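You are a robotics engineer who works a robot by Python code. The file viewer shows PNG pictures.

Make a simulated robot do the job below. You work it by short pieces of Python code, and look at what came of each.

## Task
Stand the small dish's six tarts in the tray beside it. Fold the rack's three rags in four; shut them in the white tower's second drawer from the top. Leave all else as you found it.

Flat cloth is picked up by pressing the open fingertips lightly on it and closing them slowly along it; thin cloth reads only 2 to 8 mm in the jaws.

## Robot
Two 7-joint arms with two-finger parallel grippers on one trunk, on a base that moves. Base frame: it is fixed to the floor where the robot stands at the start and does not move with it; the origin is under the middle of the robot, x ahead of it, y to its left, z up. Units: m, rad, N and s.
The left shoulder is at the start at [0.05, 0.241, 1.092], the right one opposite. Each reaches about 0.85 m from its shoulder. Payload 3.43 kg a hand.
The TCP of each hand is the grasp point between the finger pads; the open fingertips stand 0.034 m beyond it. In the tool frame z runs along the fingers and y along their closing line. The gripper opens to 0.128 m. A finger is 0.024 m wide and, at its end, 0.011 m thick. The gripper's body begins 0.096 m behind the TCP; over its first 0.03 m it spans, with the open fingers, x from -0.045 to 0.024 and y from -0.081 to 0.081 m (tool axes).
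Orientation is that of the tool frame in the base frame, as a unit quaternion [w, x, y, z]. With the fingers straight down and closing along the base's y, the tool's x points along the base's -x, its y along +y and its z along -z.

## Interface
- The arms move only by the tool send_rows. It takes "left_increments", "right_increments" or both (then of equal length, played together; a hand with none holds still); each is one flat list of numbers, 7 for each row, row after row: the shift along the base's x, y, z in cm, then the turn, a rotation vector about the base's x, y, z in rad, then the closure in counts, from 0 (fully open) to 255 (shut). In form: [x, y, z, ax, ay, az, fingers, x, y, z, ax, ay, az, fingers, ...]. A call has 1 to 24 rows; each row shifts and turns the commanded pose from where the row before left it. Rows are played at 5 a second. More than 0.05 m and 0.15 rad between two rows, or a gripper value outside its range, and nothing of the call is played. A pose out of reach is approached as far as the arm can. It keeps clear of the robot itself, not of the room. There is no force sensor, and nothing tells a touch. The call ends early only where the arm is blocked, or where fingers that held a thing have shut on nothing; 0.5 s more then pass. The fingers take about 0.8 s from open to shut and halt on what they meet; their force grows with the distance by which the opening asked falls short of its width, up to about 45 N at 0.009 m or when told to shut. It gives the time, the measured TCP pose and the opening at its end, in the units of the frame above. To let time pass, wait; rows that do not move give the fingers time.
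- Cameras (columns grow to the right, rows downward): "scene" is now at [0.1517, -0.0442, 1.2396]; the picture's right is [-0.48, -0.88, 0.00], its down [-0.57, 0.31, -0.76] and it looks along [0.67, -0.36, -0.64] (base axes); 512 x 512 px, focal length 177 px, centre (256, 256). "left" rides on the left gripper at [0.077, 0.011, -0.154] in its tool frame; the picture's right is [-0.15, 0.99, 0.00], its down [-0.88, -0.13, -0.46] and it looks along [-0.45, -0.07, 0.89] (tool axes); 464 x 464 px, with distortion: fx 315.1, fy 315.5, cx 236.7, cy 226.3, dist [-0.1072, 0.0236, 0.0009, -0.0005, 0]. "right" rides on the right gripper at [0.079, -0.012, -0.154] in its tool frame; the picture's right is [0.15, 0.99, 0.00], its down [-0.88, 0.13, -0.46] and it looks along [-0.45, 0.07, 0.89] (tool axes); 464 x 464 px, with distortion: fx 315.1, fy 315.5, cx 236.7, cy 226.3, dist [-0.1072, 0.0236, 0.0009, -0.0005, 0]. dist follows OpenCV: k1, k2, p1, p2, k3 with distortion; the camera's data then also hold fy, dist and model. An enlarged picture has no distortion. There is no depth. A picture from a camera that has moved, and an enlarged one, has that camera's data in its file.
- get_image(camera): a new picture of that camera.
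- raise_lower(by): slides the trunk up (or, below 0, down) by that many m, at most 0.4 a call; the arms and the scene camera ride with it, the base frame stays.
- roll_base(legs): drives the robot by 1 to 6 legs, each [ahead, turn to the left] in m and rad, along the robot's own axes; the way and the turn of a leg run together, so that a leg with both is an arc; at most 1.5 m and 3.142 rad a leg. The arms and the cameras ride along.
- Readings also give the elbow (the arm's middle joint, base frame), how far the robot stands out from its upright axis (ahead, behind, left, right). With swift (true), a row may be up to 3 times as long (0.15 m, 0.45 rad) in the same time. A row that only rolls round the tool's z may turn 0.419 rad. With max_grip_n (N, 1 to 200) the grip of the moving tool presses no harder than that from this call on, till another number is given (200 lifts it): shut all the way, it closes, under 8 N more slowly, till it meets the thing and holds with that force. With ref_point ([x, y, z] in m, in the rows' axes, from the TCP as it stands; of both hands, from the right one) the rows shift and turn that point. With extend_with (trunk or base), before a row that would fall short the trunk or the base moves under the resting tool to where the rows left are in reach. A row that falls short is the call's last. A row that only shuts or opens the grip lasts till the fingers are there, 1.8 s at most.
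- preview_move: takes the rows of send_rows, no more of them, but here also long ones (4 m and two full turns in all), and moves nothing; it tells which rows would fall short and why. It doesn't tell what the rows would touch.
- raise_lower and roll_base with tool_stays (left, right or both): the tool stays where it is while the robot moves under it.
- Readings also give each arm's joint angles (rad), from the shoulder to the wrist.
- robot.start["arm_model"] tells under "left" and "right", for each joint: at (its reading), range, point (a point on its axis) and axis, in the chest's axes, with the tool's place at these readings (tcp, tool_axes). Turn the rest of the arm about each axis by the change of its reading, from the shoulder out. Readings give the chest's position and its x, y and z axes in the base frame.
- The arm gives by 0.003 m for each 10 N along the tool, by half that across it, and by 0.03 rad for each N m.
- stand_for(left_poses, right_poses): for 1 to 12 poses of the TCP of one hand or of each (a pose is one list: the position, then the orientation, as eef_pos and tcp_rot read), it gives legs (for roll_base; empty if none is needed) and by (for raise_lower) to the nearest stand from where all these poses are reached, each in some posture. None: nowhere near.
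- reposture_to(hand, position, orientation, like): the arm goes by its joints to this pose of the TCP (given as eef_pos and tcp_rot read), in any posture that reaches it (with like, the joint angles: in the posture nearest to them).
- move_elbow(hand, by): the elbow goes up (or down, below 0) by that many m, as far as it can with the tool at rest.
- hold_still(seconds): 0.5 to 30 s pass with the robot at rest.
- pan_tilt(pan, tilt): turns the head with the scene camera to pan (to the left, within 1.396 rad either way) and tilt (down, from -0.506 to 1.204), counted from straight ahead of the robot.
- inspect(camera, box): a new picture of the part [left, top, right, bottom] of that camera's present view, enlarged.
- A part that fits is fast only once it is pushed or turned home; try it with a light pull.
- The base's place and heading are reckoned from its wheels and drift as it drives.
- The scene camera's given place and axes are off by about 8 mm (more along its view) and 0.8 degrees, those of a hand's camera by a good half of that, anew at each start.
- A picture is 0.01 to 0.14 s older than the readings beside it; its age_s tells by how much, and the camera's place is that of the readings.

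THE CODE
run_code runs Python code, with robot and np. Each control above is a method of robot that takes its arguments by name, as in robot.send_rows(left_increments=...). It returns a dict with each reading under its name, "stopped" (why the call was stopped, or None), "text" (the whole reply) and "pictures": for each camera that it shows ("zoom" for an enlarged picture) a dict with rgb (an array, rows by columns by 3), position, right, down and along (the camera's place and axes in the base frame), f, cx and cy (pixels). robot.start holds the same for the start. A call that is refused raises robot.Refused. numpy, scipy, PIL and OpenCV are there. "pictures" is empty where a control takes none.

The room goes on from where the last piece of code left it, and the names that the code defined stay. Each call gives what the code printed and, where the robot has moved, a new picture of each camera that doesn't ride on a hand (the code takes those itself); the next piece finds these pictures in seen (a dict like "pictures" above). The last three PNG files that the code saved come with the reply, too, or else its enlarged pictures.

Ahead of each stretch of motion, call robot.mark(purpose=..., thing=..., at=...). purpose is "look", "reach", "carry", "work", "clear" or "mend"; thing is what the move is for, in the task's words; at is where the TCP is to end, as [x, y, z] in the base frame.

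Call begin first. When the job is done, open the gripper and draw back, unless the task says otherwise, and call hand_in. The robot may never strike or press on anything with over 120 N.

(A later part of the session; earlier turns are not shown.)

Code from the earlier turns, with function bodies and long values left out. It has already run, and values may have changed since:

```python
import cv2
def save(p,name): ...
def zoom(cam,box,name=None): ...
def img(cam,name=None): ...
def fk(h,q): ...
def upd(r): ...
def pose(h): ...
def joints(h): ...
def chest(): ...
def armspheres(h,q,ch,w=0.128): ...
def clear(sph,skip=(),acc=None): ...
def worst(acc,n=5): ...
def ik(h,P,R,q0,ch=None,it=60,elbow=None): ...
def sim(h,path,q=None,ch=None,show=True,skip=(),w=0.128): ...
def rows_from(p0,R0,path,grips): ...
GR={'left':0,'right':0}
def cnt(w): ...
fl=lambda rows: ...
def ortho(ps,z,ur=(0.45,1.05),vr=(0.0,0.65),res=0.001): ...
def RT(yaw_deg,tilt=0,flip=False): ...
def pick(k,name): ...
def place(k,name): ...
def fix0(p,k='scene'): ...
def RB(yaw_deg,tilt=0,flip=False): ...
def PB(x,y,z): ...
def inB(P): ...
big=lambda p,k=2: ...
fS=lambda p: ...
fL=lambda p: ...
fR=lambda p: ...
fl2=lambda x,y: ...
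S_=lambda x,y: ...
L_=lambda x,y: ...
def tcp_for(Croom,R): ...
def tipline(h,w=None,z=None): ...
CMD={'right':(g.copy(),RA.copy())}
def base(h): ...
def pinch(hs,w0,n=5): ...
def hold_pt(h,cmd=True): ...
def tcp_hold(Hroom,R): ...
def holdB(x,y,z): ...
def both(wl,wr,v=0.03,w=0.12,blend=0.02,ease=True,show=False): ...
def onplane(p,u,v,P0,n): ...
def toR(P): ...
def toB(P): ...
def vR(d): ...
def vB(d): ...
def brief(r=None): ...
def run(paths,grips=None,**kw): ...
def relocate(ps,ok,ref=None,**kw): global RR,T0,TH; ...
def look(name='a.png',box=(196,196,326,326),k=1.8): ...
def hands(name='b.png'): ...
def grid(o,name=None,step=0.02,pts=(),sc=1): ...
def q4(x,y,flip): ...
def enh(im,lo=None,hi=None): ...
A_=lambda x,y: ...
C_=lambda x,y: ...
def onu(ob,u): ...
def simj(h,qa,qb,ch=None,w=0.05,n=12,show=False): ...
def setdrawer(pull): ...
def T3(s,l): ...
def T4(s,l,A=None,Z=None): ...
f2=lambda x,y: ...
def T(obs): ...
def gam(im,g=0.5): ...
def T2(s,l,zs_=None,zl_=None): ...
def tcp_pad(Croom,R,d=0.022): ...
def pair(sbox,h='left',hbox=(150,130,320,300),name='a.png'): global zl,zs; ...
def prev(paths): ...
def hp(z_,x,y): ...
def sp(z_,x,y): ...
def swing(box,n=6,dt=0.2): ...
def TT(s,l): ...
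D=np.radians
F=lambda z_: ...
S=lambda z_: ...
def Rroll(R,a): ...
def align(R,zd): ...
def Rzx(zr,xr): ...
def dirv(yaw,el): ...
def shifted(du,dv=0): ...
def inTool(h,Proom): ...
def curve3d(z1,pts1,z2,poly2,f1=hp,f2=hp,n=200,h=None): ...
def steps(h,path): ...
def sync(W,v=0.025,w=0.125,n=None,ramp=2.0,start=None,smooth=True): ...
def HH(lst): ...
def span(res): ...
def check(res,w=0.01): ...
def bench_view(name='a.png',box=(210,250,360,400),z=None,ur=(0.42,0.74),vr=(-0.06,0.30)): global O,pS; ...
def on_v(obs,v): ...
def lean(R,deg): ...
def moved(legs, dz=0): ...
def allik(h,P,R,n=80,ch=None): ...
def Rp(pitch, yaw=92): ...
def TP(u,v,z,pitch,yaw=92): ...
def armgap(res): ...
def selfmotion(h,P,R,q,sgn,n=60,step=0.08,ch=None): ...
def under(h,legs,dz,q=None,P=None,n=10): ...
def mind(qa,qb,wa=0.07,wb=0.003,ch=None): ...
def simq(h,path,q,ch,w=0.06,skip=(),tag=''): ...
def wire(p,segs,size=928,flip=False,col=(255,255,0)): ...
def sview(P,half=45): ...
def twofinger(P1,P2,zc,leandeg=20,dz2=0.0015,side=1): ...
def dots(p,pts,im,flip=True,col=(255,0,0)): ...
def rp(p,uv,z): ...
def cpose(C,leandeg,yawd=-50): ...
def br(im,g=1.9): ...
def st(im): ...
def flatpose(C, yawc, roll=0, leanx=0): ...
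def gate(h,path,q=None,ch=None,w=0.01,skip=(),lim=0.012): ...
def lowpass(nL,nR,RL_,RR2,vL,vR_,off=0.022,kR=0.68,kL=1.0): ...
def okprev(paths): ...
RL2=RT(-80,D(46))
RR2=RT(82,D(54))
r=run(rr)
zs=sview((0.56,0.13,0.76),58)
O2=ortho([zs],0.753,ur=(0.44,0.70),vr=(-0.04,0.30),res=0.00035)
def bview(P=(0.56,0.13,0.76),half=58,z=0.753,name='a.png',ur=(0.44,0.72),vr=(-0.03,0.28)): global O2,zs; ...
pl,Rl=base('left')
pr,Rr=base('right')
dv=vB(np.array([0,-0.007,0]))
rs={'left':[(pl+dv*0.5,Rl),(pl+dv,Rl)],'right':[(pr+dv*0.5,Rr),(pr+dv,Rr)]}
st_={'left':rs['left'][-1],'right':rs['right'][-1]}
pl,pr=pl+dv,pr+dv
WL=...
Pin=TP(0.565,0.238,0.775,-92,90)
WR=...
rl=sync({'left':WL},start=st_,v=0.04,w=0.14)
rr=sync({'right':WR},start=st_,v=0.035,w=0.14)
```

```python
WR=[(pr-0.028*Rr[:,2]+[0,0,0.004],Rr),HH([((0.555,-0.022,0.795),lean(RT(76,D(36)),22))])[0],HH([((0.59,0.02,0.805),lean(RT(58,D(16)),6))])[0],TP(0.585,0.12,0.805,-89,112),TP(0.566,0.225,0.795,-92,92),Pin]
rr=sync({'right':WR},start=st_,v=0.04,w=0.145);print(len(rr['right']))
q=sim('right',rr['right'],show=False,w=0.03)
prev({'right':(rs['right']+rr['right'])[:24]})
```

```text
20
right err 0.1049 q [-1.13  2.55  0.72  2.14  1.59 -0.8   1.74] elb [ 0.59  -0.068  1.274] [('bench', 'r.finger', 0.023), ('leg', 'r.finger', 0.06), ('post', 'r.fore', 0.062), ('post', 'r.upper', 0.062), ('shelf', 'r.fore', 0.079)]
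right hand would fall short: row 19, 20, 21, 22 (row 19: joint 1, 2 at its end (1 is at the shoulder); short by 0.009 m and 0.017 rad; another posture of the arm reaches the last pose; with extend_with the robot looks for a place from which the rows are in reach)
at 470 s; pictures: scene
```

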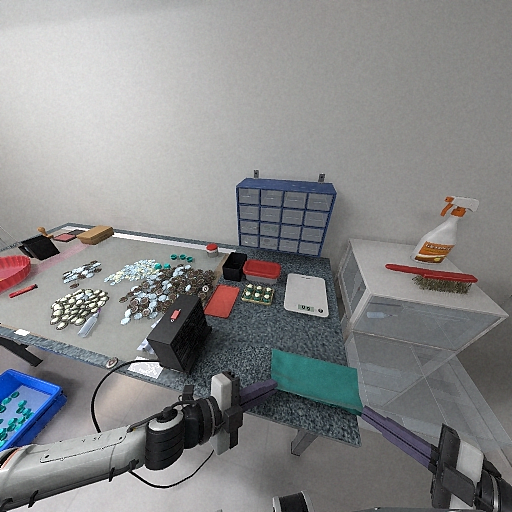

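```python
R1=lean(RT(78,D(46)),36);W1=[(pr-0.028*Rr[:,2]+[0,0,0.004],Rr),HH([((0.525,-0.03,0.805),R1)])[0]]
r1=sync({'right':W1},start=st_,v=0.025,w=0.12);q1=sim('right',r1['right'],show=False,w=0.024)
Pp=TP(0.565,0.225,0.812,-92,90)
q2=ik('right',*Pp,np.array([1.2,0.55,-1.55,1.95,1.25,-1.6,1.75]))[0];print(q2.round(2))
c=chest()
for t in np.linspace(0,1,11):
    q=q1+(q2-q1)*t;p,R,pts,_=fk('right',q);tip=toR(c[1]@(p+R@[0,0,0.034])+c[0]);print(round(t,1),tip.round(3),worst(clear(armspheres('right',q,c,0.03)),1))
```

```text
right err 0.0 q [ 0.6   1.81 -2.08  2.1  -2.13 -0.84  2.23] elb [ 0.373 -0.303  1.217] [('bench', 'r.finger', 0.021), ('leg', 'r.finger', 0.058), ('post', 'r.fore', 0.064), ('post', 'r.upper', 0.064), ('shelf', 'r.fore', 0.079)]
[ 1.24  0.61 -1.51  1.99  1.28 -1.6   1.74]
0.0 [ 0.524 -0.022  0.81 ] [('bench', 'r.finger', 0.064)]
0.1 [ 0.61  -0.008  0.826] [('bench', 'r.finger', 0.063)]
0.2 [ 0.683 -0.004  0.839] [('bench', 'r.finger', 0.072)]
0.3 [ 0.739 -0.004  0.842] [('bench', 'r.body', 0.074)]
0.4 [0.777 0.    0.834] [('tower', 'r.finger', 0.045)]
0.5 [0.794 0.015 0.816] [('scale', 'r.finger', 0.043)]
0.6 [0.79  0.043 0.794] [('scale', 'r.finger', 0.019)]
0.7 [0.763 0.085 0.776] [('bench', 'r.finger', 0.021)]
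0.8 [0.714 0.136 0.77 ] [('bench', 'r.finger', 0.017)]
0.9 [0.646 0.186 0.781] [('bench', 'r.finger', 0.031)]
1.0 [0.565 0.225 0.812] [('bench', 'r.finger', 0.065)]
at 470 s; pictures: none, as the robot has not moved
```

```python
def pv(paths):
    kw={h+'_increments':fl(rows_from(*base(h),p,[255]*len(p))) for h,p in paths.items()}
    return robot.preview_move(**kw)['text']
cands={}
for nm,mid in {
 'a':[HH([((0.58,-0.03,0.79),lean(RT(78,D(40)),24))])[0],HH([((0.65,-0.01,0.80),lean(RT(62,D(22)),4))])[0],TP(0.63,0.11,0.80,-88,112)],
 'b':[HH([((0.56,-0.03,0.79),lean(RT(78,D(46)),20))])[0],HH([((0.60,-0.02,0.795),lean(RT(60,D(36)),-6))])[0],TP(0.60,0.10,0.80,-78,105)],
 'c':[HH([((0.56,-0.02,0.785),lean(RT(80,D(25)),36))])[0],HH([((0.62,0.03,0.79),lean(RT(66,D(6)),16))])[0],TP(0.60,0.13,0.795,-94,115)],
 'd':[HH([((0.55,0.0,0.785),lean(RT(78,D(34)),32))])[0],HH([((0.575,0.09,0.79),lean(RT(62,D(16)),14))])[0],TP(0.57,0.17,0.795,-91,115)]}.items():
    W=[(pr-0.028*Rr[:,2]+[0,0,0.004],Rr)]+mid+[TP(0.566,0.228,0.792,-92,92),Pin]
    rr=sync({'right':W},start=st_,v=0.045,w=0.145);cands[nm]=rr;print(nm,len(rr['right']));q=simq('right',rr['right'],joints('right'),chest(),0.03,skip=[('bench','finger')])
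    print(pv({'right':(rs['right'][1:]+rr['right'])[:24]})[:170])
```

```text
a 21
 right err 0.2746 q [ 1.97  0.17 -2.51  1.91  1.79 -0.69  1.79] elb [0.59 0.06 1.28] [('tower', 'r.body', 0.047), ('scale', 'r.body', 0.051), ('leg', 'r.finger', 0.06), ('scale', 'r.finger', 0.061)]
right hand would fall short: row 14, 20, 21, 22 (row 14: joint 2 at its end (1 is at the shoulder); short by 0.015 m and 0.105 rad; another posture of the arm reaches the
b 22
 right err 0.2205 q [-1.13  2.55  0.27  2.29  0.18 -0.37  2.98] elb [ 0.59 -0.08  1.27] [('leg', 'r.finger', 0.06), ('post', 'r.fore', 0.065), ('post', 'r.upper', 0.065), ('shelf', 'r.fore', 0.079)]
right hand would fall short: row 11, 12, 13, 21, 22, 23 (row 11: joint 7 at its end (1 is at the shoulder); short by 0.007 m and 0.105 rad; another posture of the arm rea
c 20
 right err 0.0 q [ 0.86  0.5  -1.18  1.91  0.99 -1.8   1.59] elb [ 0.55 -0.05  1.  ] [('leg', 'r.finger', 0.062), ('post', 'r.fore', 0.062), ('post', 'r.upper', 0.062), ('shelf', 'r.fore', 0.079)]
every row is in reach
d 19
 right err 0.0084 q [ 1.04  0.55 -1.39  1.91  1.12 -1.65  1.68] elb [ 0.58 -0.05  1.04] [('leg', 'r.finger', 0.055), ('post', 'r.fore', 0.063), ('post', 'r.upper', 0.063), ('shelf', 'r.fore', 0.079)]
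every row is in reach
at 470 s; pictures: scene
```

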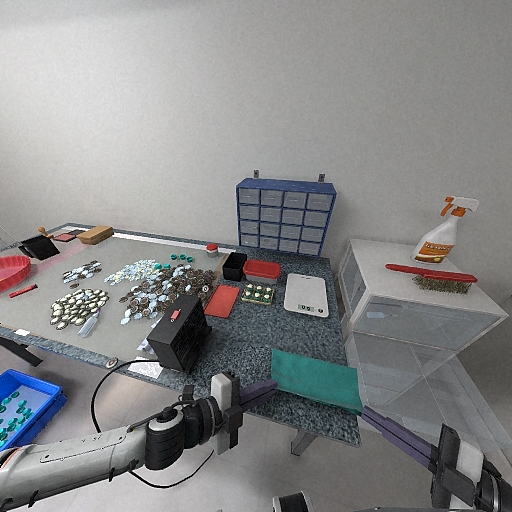

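```python
mid=[HH([((0.555,-0.02,0.79),lean(RT(80,D(25)),36))])[0],HH([((0.615,0.03,0.796),lean(RT(66,D(6)),16))])[0],TP(0.60,0.13,0.798,-94,115)]
W=[(pr-0.028*Rr[:,2]+[0,0,0.004],Rr)]+mid+[TP(0.568,0.226,0.792,-92,93),TP(0.565,0.236,0.78,-92,90)]
rr=sync({'right':W},start=st_,v=0.045,w=0.145)
qa,qb=joints('left'),joints('right');m=[]
for i in range(len(rr['right'])):
    qa=ik('left',*rl['left'][min(i,len(rl['left'])-1)],qa)[0];qb=ik('right',*rr['right'][i],qb)[0];m.append(mind(qa,qb,0.03,0.03)[0])
print(min(m));assert min(m)>0.06
r=run(rs)
robot.mark(purpose='clear',thing='teal rag',at=[float(x) for x in W[0][0]])
run({h:[base(h)] for h in('left','right')},{'left':[cnt(0.02)],'right':[cnt(0.02)]})
okprev({'left':rl['left']+[rl['left'][-1]]*(len(rr['right'])-len(rl['left'])),'right':rr['right']})
robot.mark(purpose='reach',thing='teal rag: left end of the strip',at=[float(x) for x in W[-1][0]])
r=run({'left':rl['left'],'right':rr['right']},{'left':[cnt(0.02)]*5+[cnt(0.044)],'right':[cnt(0.02)]*5+[cnt(0.03)]});print(joints('right').round(2))
zs=sview((0.56,0.13,0.76),58);zr=fR(img('right'));O1=ortho([zr],0.753,ur=(0.47,0.67),vr=(0.10,0.30),res=0.2/928)
save(np.hstack([S(zs),grid(O1)]),'a.png')
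```

```text
0.216
left off by mm [-1.  -0.5  0.8]
left off by mm [ 0.  -1.1  4.3]
every row is in reach
left off by mm [-0.8 -0.   1.1]
right off by mm [0.1 0.7 1.1]
[ 0.94  0.52 -1.25  1.92  1.05 -1.76  1.64]
at 477 s; pictures: scene, a.png
```

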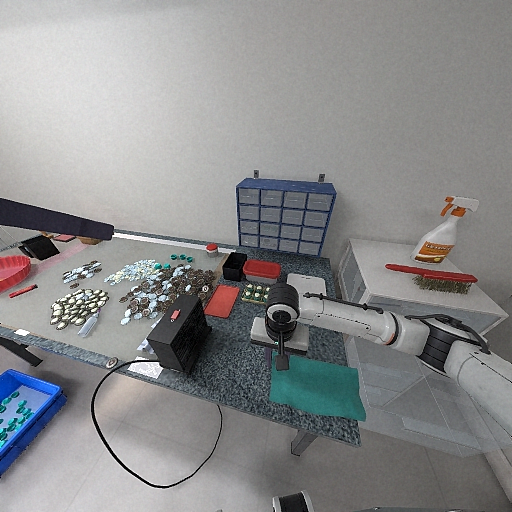

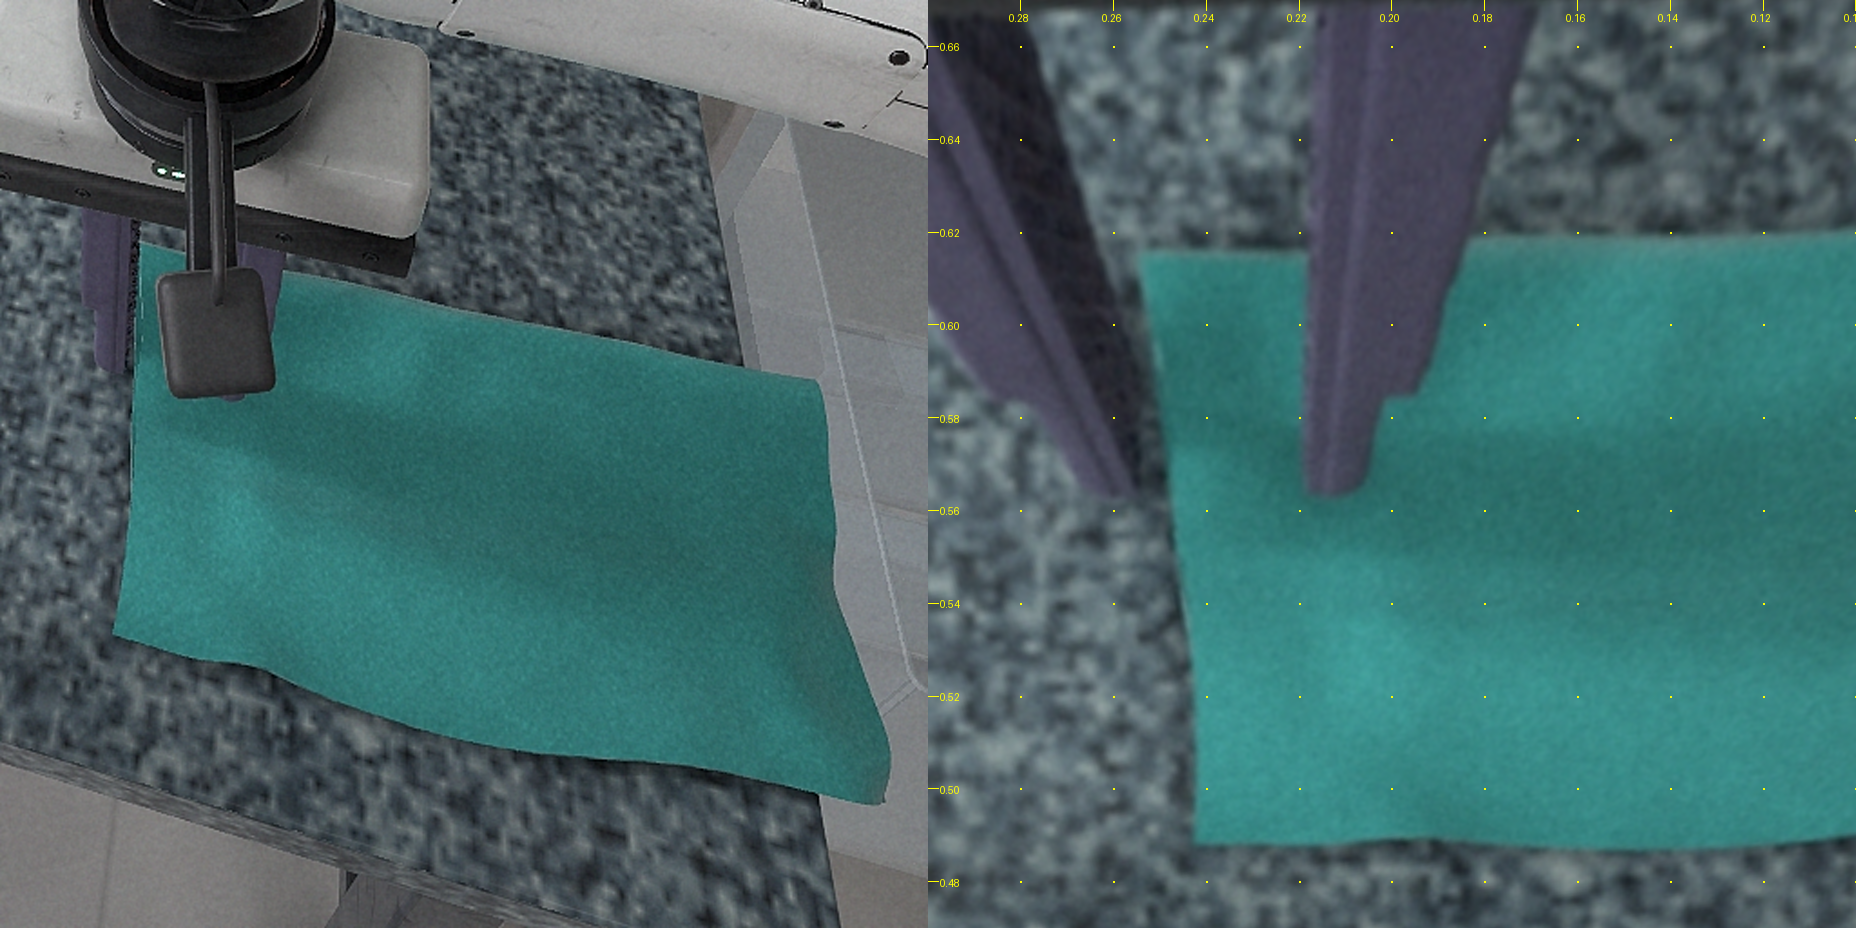

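```python
bview(name='b.png')
Pin=TP(0.559,0.2435,0.7485,-92,94)
robot.mark(purpose='reach',thing='teal rag: left end of the strip',at=[float(x) for x in Pin[0]])
r=run({'right':[TP(0.561,0.241,0.768,-92,92),TP(0.559,0.2435,0.756,-92,94),Pin]},{'right':cnt(0.032)})
print((vR(pose('right')[0]-CMD['right'][0])*1000).round(2))
za=fR(zoom('right',(150,90,330,270)))
r=run({'right':[base('right')]*3},{'right':[cnt(0.022),cnt(0.013),255]},max_grip_n=15)
print((vR(pose('right')[0]-CMD['right'][0])*1000).round(2),r['right_width'])
zr=fR(zoom('right',(150,90,330,270)))
save(br(np.hstack([F(za),F(zr)]),1.3),'a.png')
```

```text
right off by mm [ 0.1 -0.1  2.2]
[ 0.08 -0.06  2.22]
STOPPED stopped in row 2 (right hand): the held thing left the tool; the commanded pose is now the measured one
right off by mm [-0.   0.6  3.2]
[-0.05  0.63  3.22] 0.0116
at 480 s; pictures: scene, b.png, a.png
```

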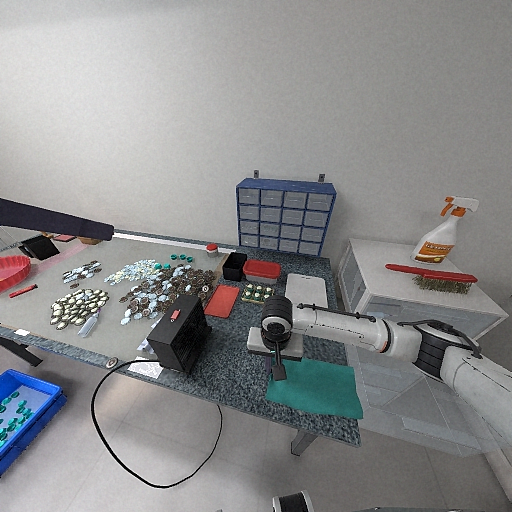

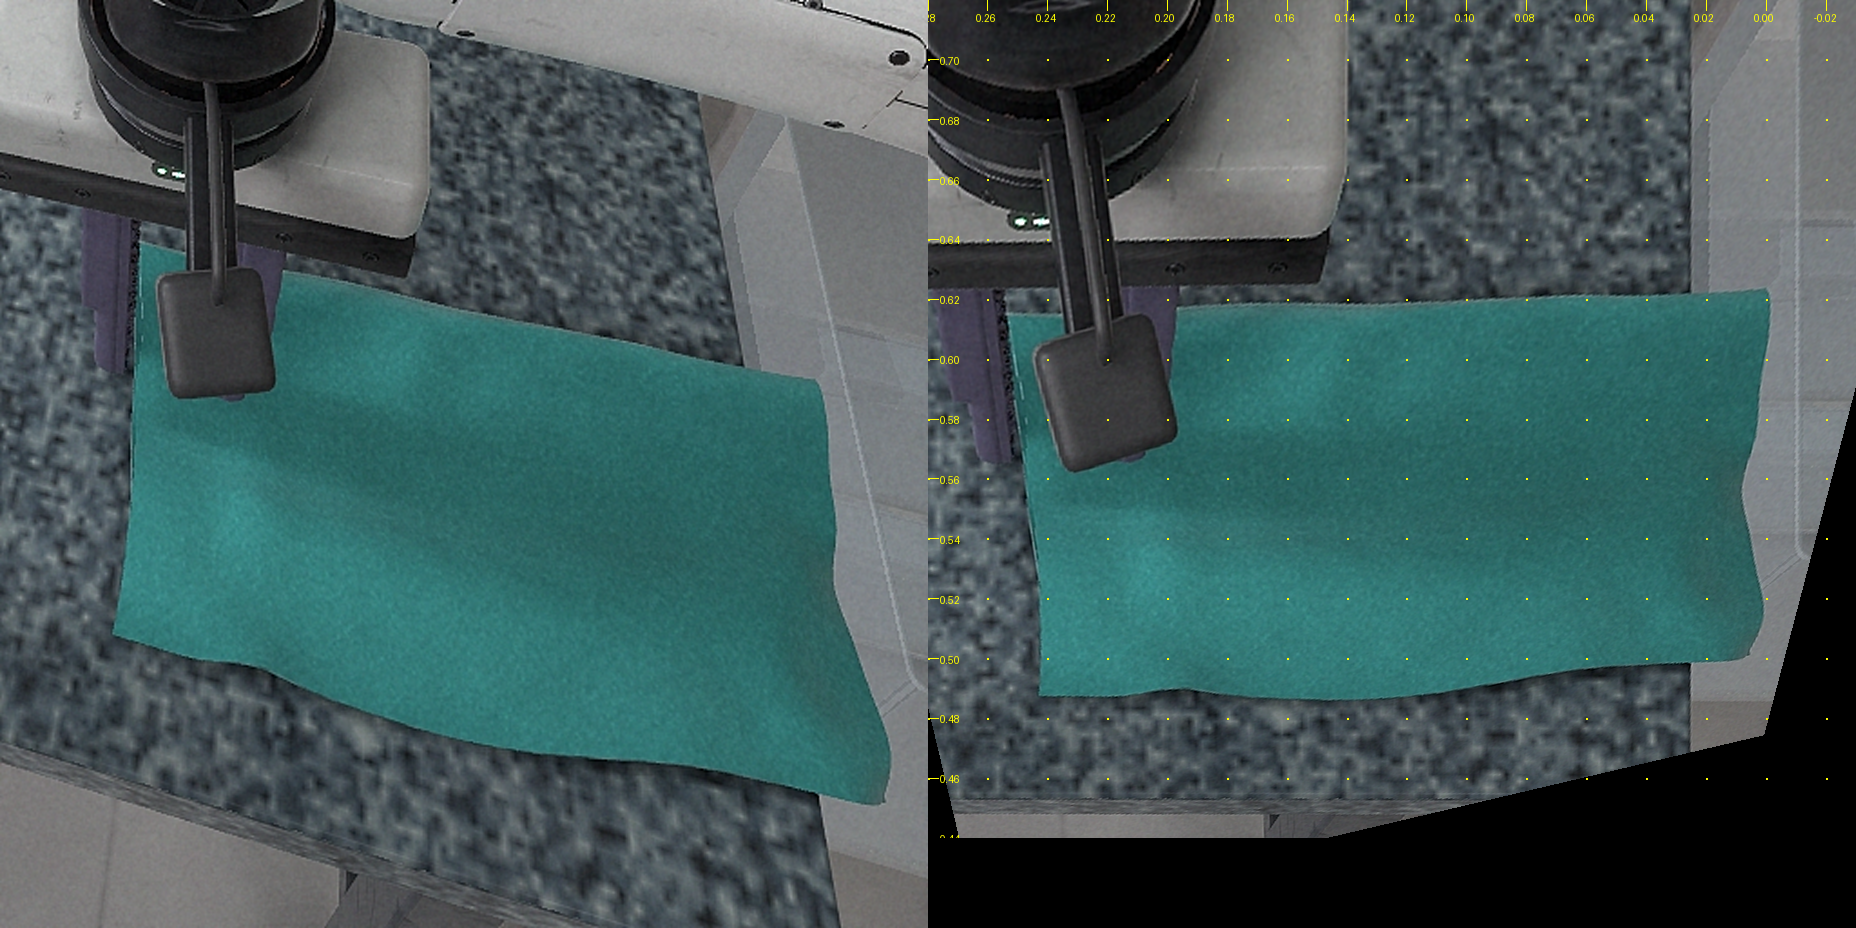

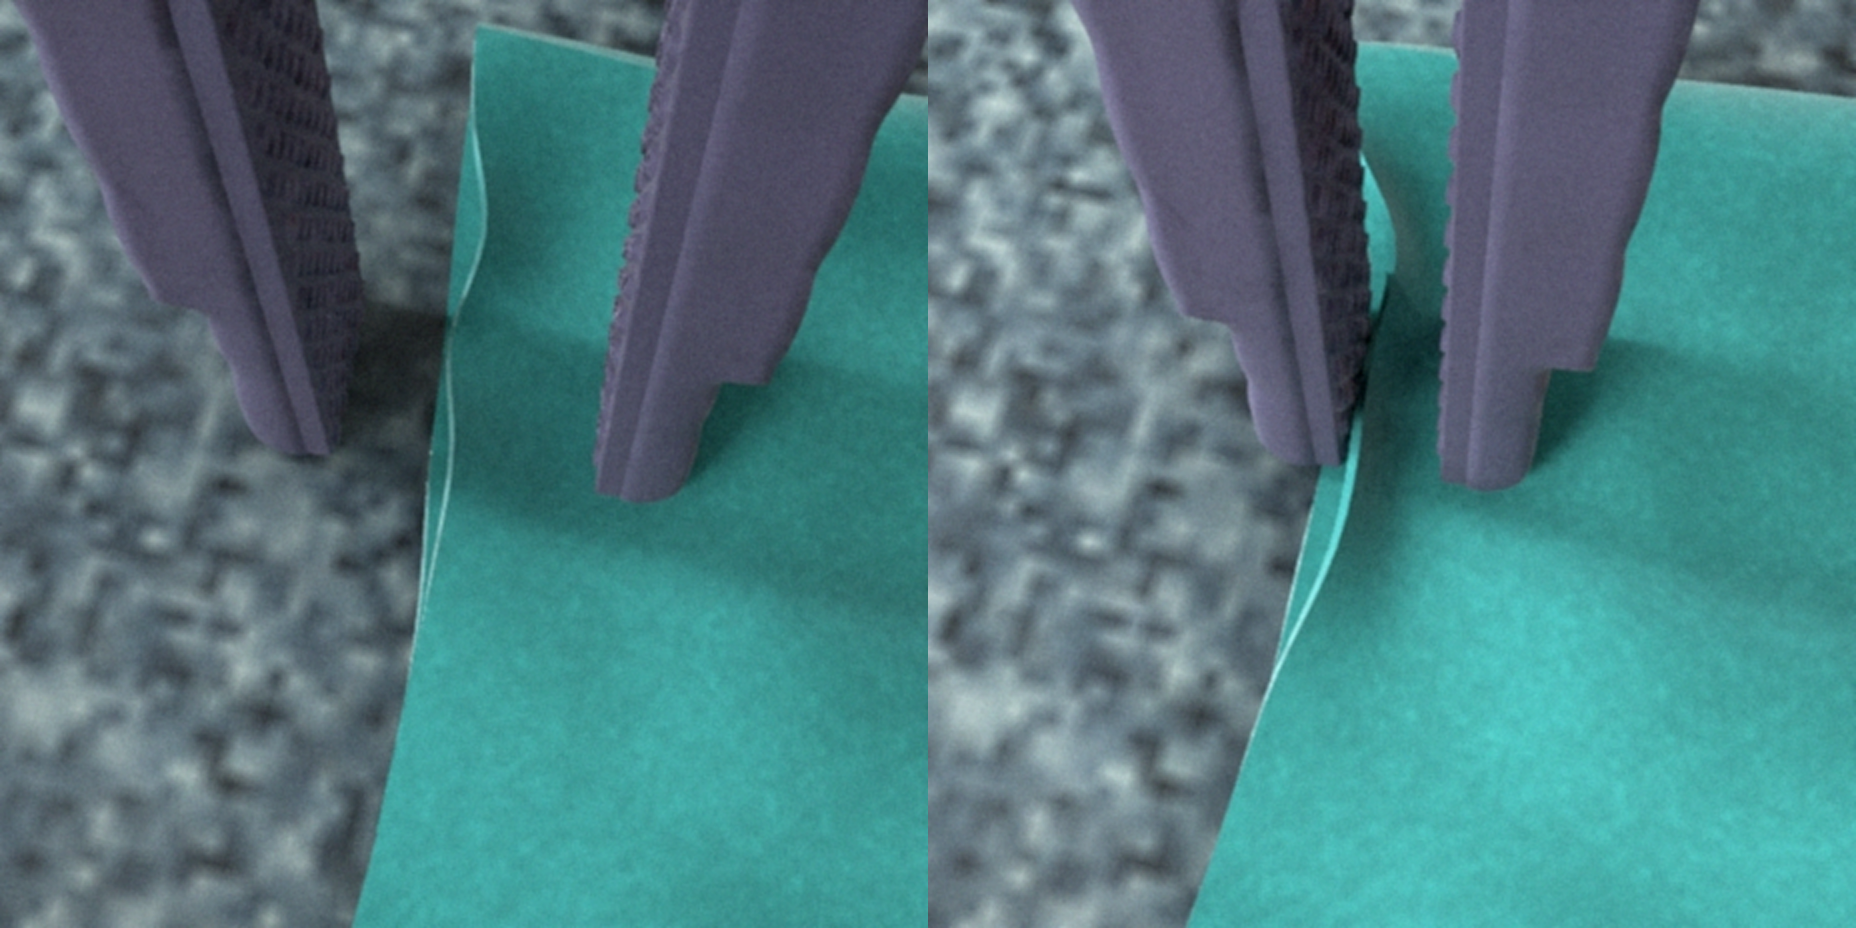

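```python
CMD.clear();GR['right']=cnt(0.012)
robot.mark(purpose='mend',thing='teal rag: regrip both layers of the left end',at=[float(x) for x in TP(0.559,0.236,0.749,-90,94)[0]])
r=run({'right':[TP(0.559,0.2435,0.757,-92,94),TP(0.559,0.241,0.762,-91,94),TP(0.559,0.236,0.762,-90,94)]},{'right':[cnt(0.016),cnt(0.034),cnt(0.034)]})
zs=sview((0.56,0.13,0.76),58);zr=fR(zoom('right',(130,60,350,280)));O1=ortho([zr],0.752,ur=(0.48,0.64),vr=(0.16,0.32),res=0.16/928);O2=ortho([zs],0.752,ur=(0.44,0.72),vr=(-0.02,0.26),res=0.28/928)
save(np.hstack([grid(O2),grid(O1)]),'a.png')
```

```text
at 481 s; pictures: scene, a.png
```

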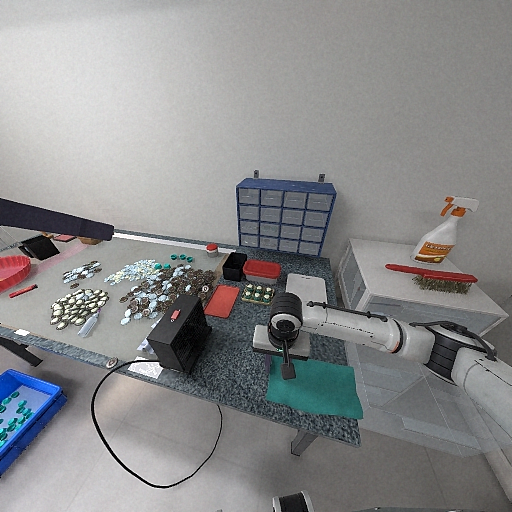

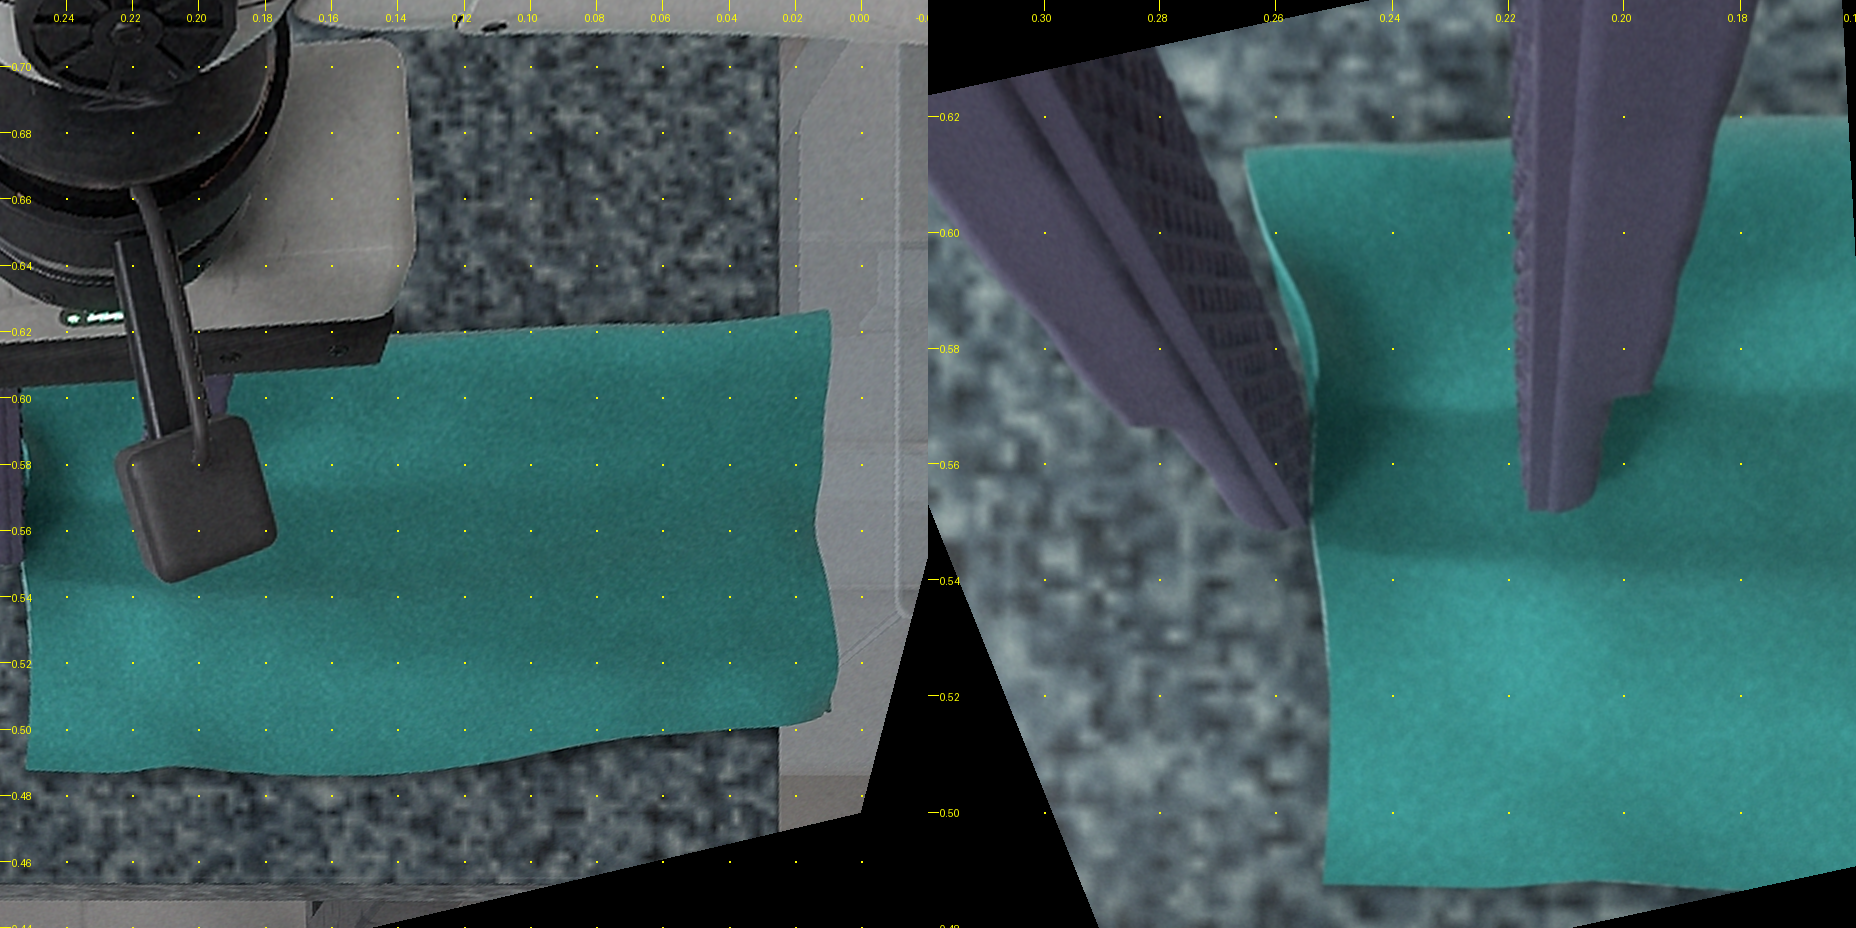

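```python
r=run({'right':[TP(0.559,0.238,0.772,-90,94),TP(0.558,0.232,0.770,-90,94),TP(0.557,0.2305,0.757,-90,94),TP(0.557,0.2305,0.7485,-90,94)]},{'right':cnt(0.036)})
print((vR(pose('right')[0]-CMD['right'][0])*1000).round(2))
za=fR(zoom('right',(140,90,330,280)))
save(F(za),'a.png')
```

```text
right off by mm [ 0.1 -0.1  2.7]
[ 0.1  -0.06  2.7 ]
at 483 s; pictures: scene, a.png
```

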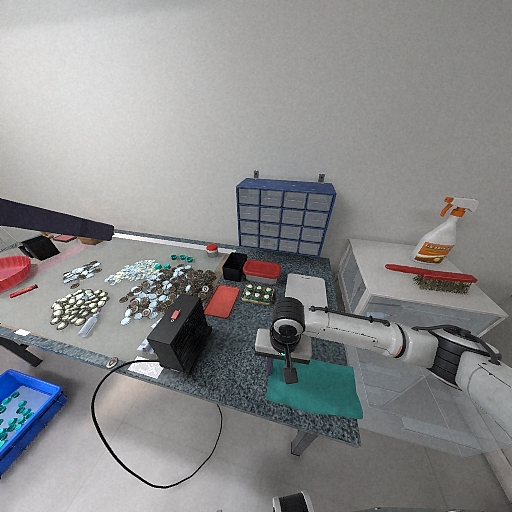

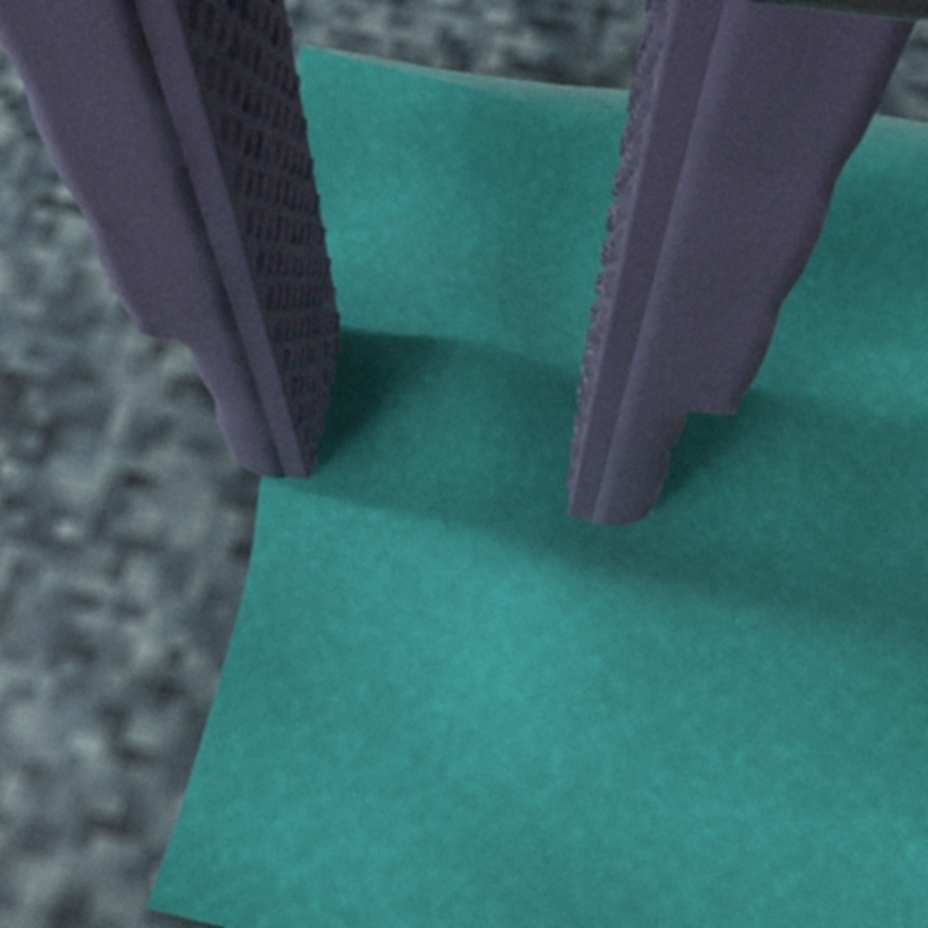

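```python
vs=[0.2295,0.2265,0.2225,0.2185,0.2145,0.211,0.208]
ws=[cnt(0.031),cnt(0.026),cnt(0.021),cnt(0.016),cnt(0.013),255,255]
r=run({'right':[TP(0.557+0.07*(0.2305-v),v,0.7485,-90,94) for v in vs]},{'right':ws})
print((vR(pose('right')[0]-CMD['right'][0])*1000).round(2),r['right_width'],r['stopped'])
zr=fR(zoom('right',(140,70,330,260)));zs=sview((0.56,0.13,0.76),58)
save(np.hstack([S(zs),F(zr)]),'a.png')
```

```text
right off by mm [0.6 1.6 2.9]
[0.6  1.58 2.9 ] 0.0109 None
at 485 s; pictures: scene, a.png
```

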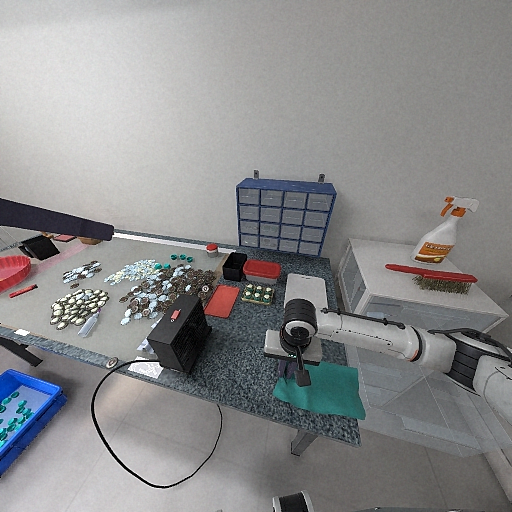

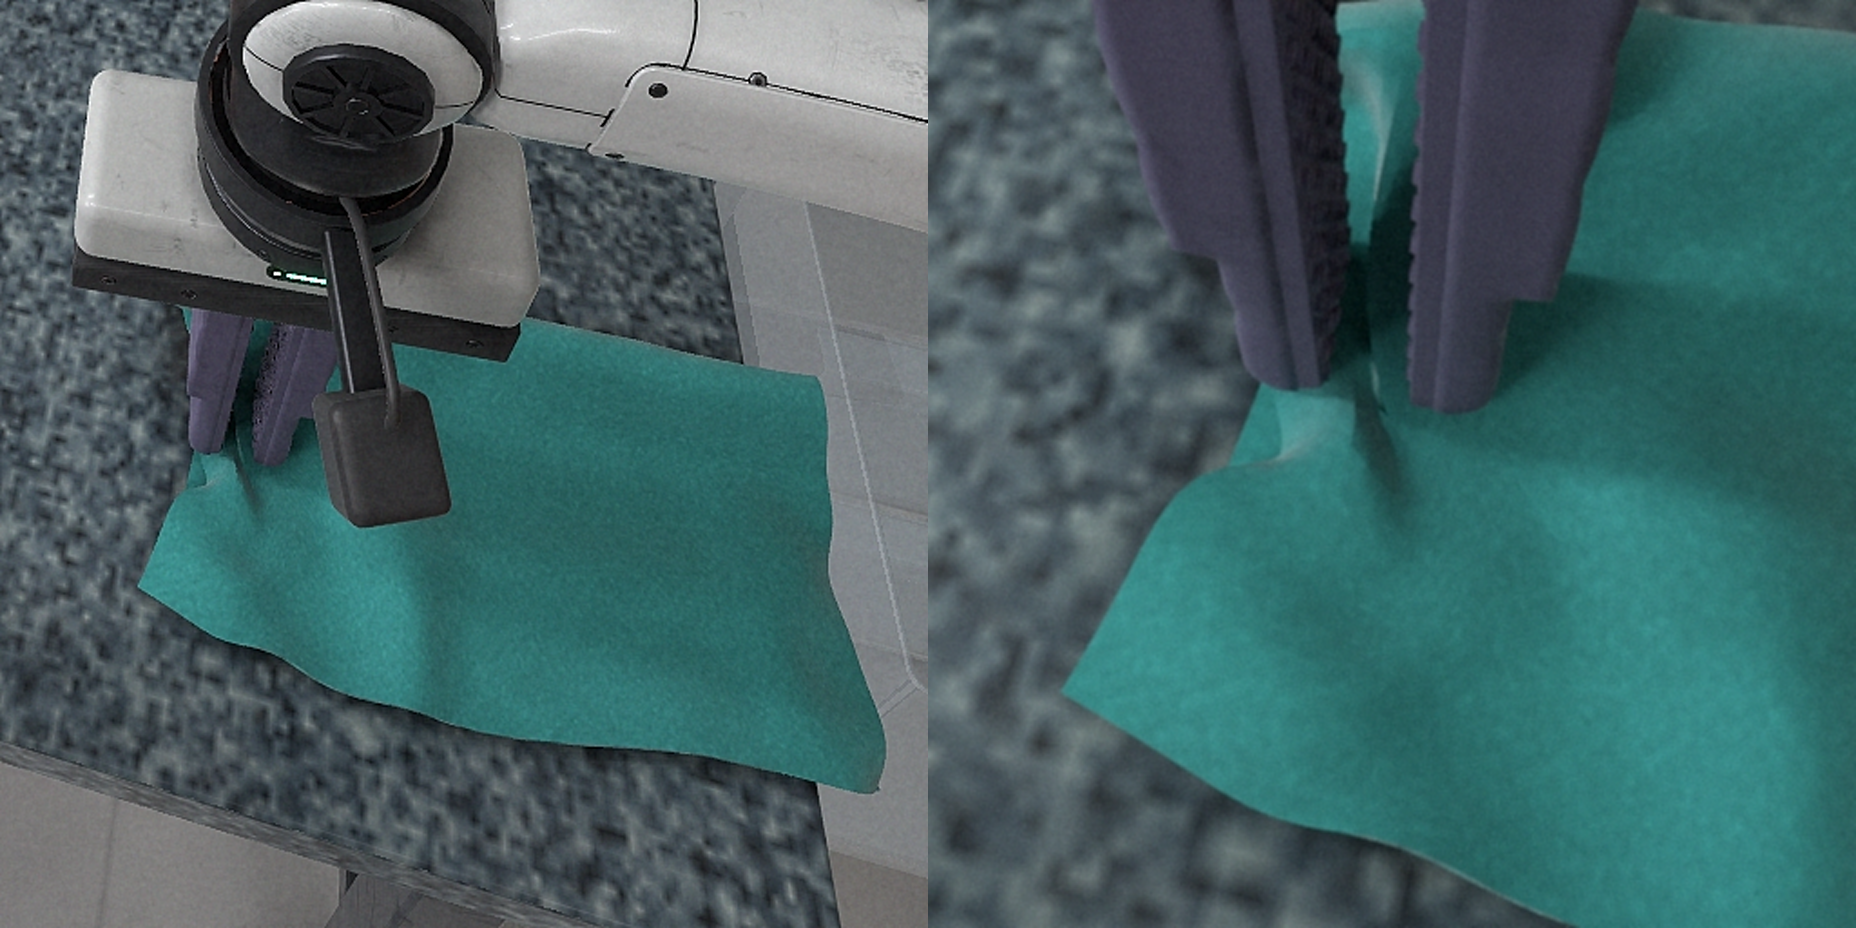

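```python
import inspect as _i
bview()
hands()
r=robot.get_image(camera='right')
print(r['text'][:1500])
```

```text
taken
at 485 s; pictures: a.png, b.png
```

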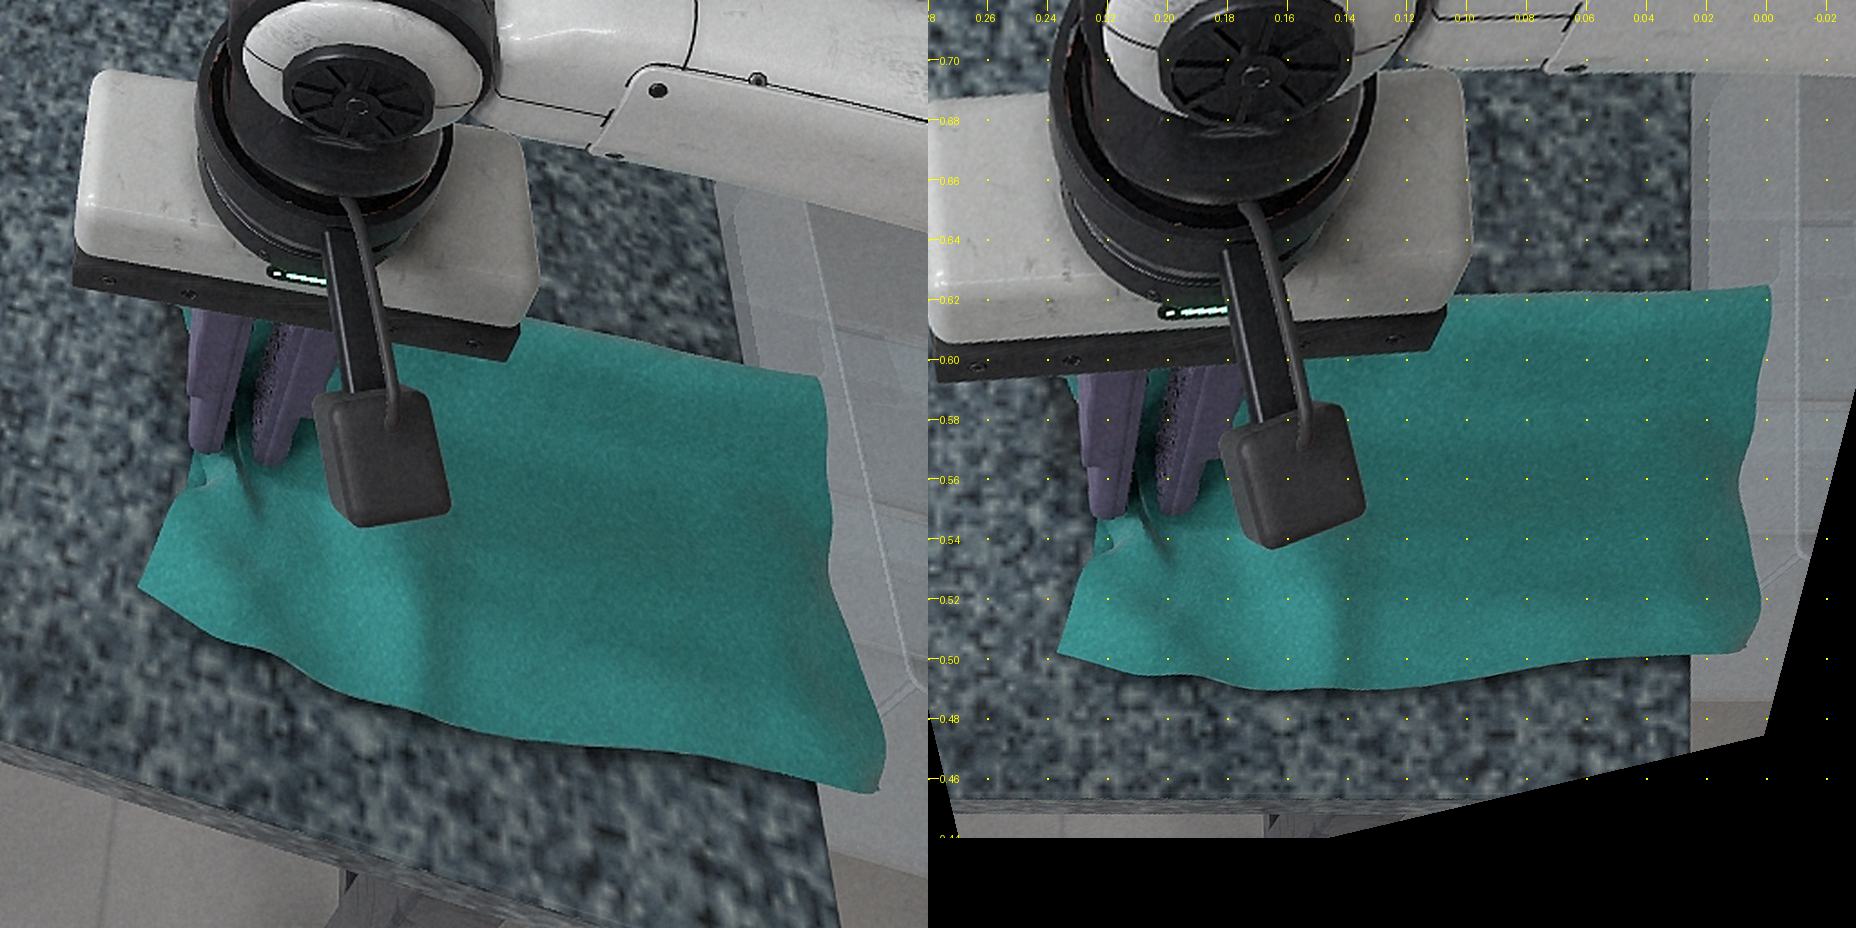

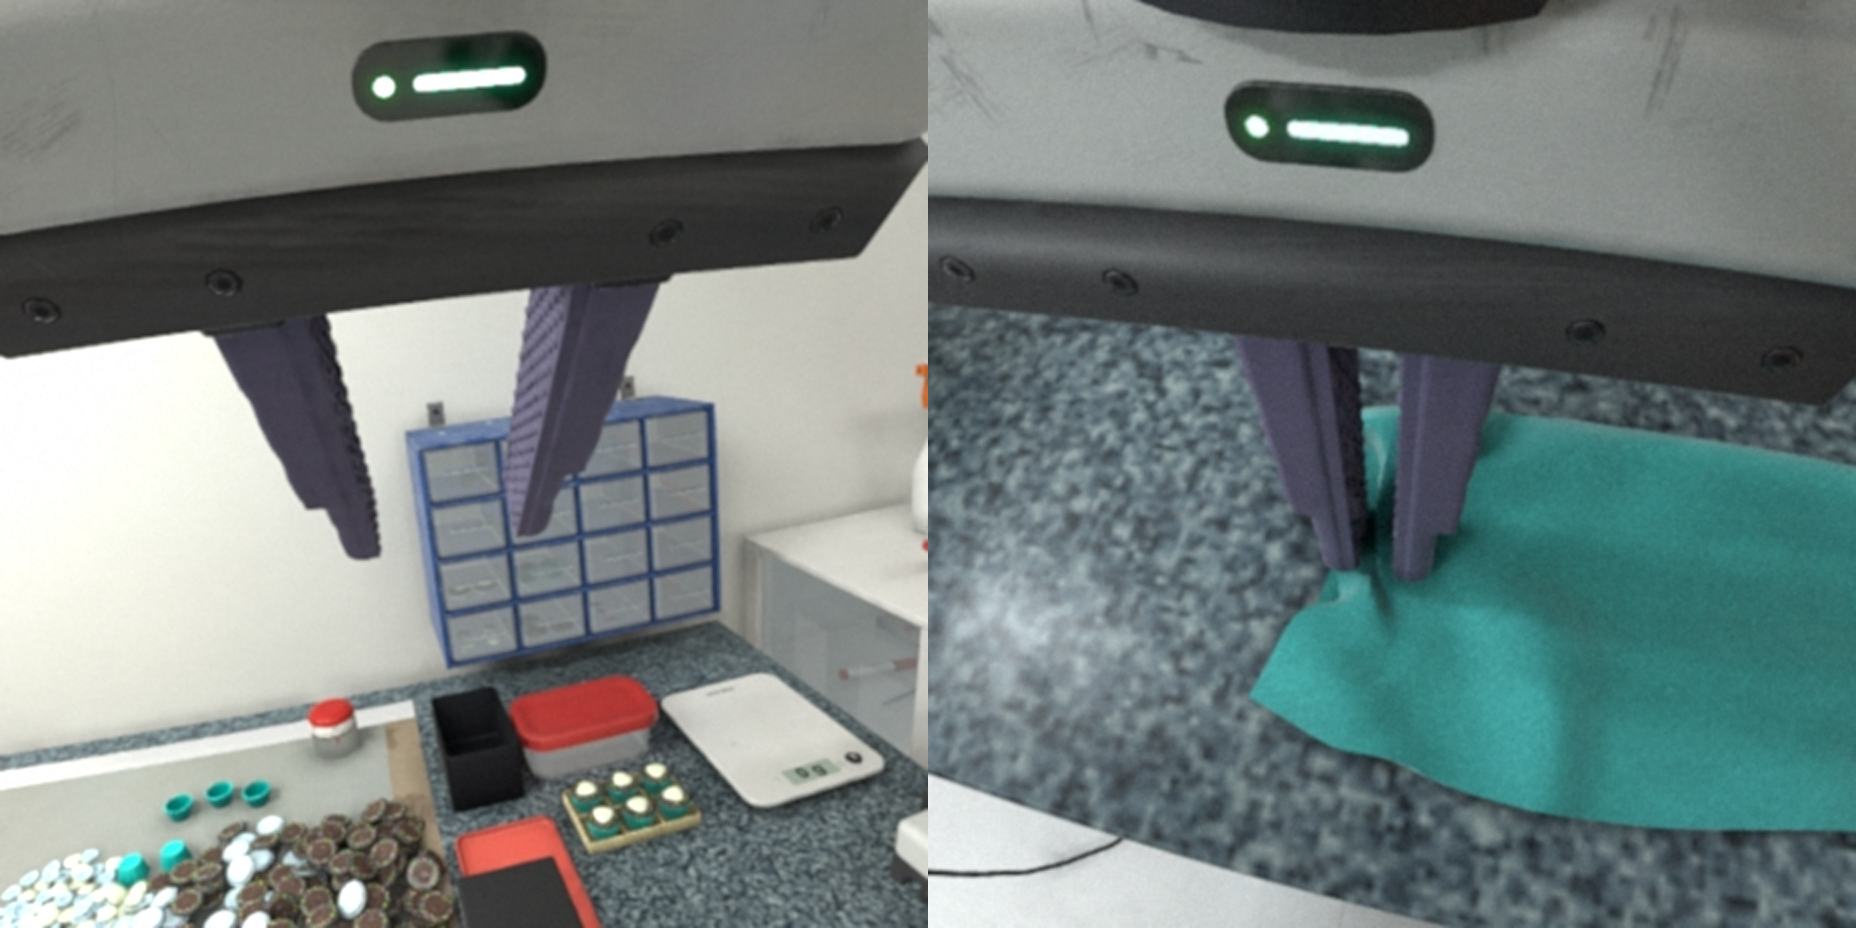

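```python
robot.mark(purpose='reach',thing='teal rag',at=[float(x) for x in base('right')[0]])
r=run({'right':[base('right')]},{'right':255},max_grip_n=20)
brief(r)
pR=fR(img('right'))
z1=zoom('right',(190,120,320,250))
zs=sview((0.56,0.21,0.76),25)
import cv2
a=cv2.resize(z1['rgb'],(928,928))[::-1,::-1]
save(np.hstack([S(zs),a]),'a.png')
```

```text
right off by mm [0.5 0.5 3. ]
stopped: None  t 485.2
left tcp [0.4856 0.5484 1.2208] hold [0.5042 0.547  1.1945] z-axis [ 0.781 -0.061 -0.621] y-axis [0.079 0.997 0.001] w 0.044 elbow [0.124 0.756 1.22 ] q [ 1.9   1.26 -1.09  2.32  1.63 -1.37  0.71]
right tcp [0.5591 0.2085 0.7855] hold [0.5503 0.2082 0.7544] z-axis [ 0.006  0.011 -1.   ] y-axis [-0.074  0.997  0.011] w 0.0024 elbow [ 0.549 -0.095  1.009] q [ 0.85  0.65 -1.26  2.    0.99 -1.64  1.52]
base uv [0.1675 0.2041] head 20.6 chest z 1.1753 out [0.46, 0.28, 0.6, 0.48]
at 485 s; pictures: scene, a.png
```

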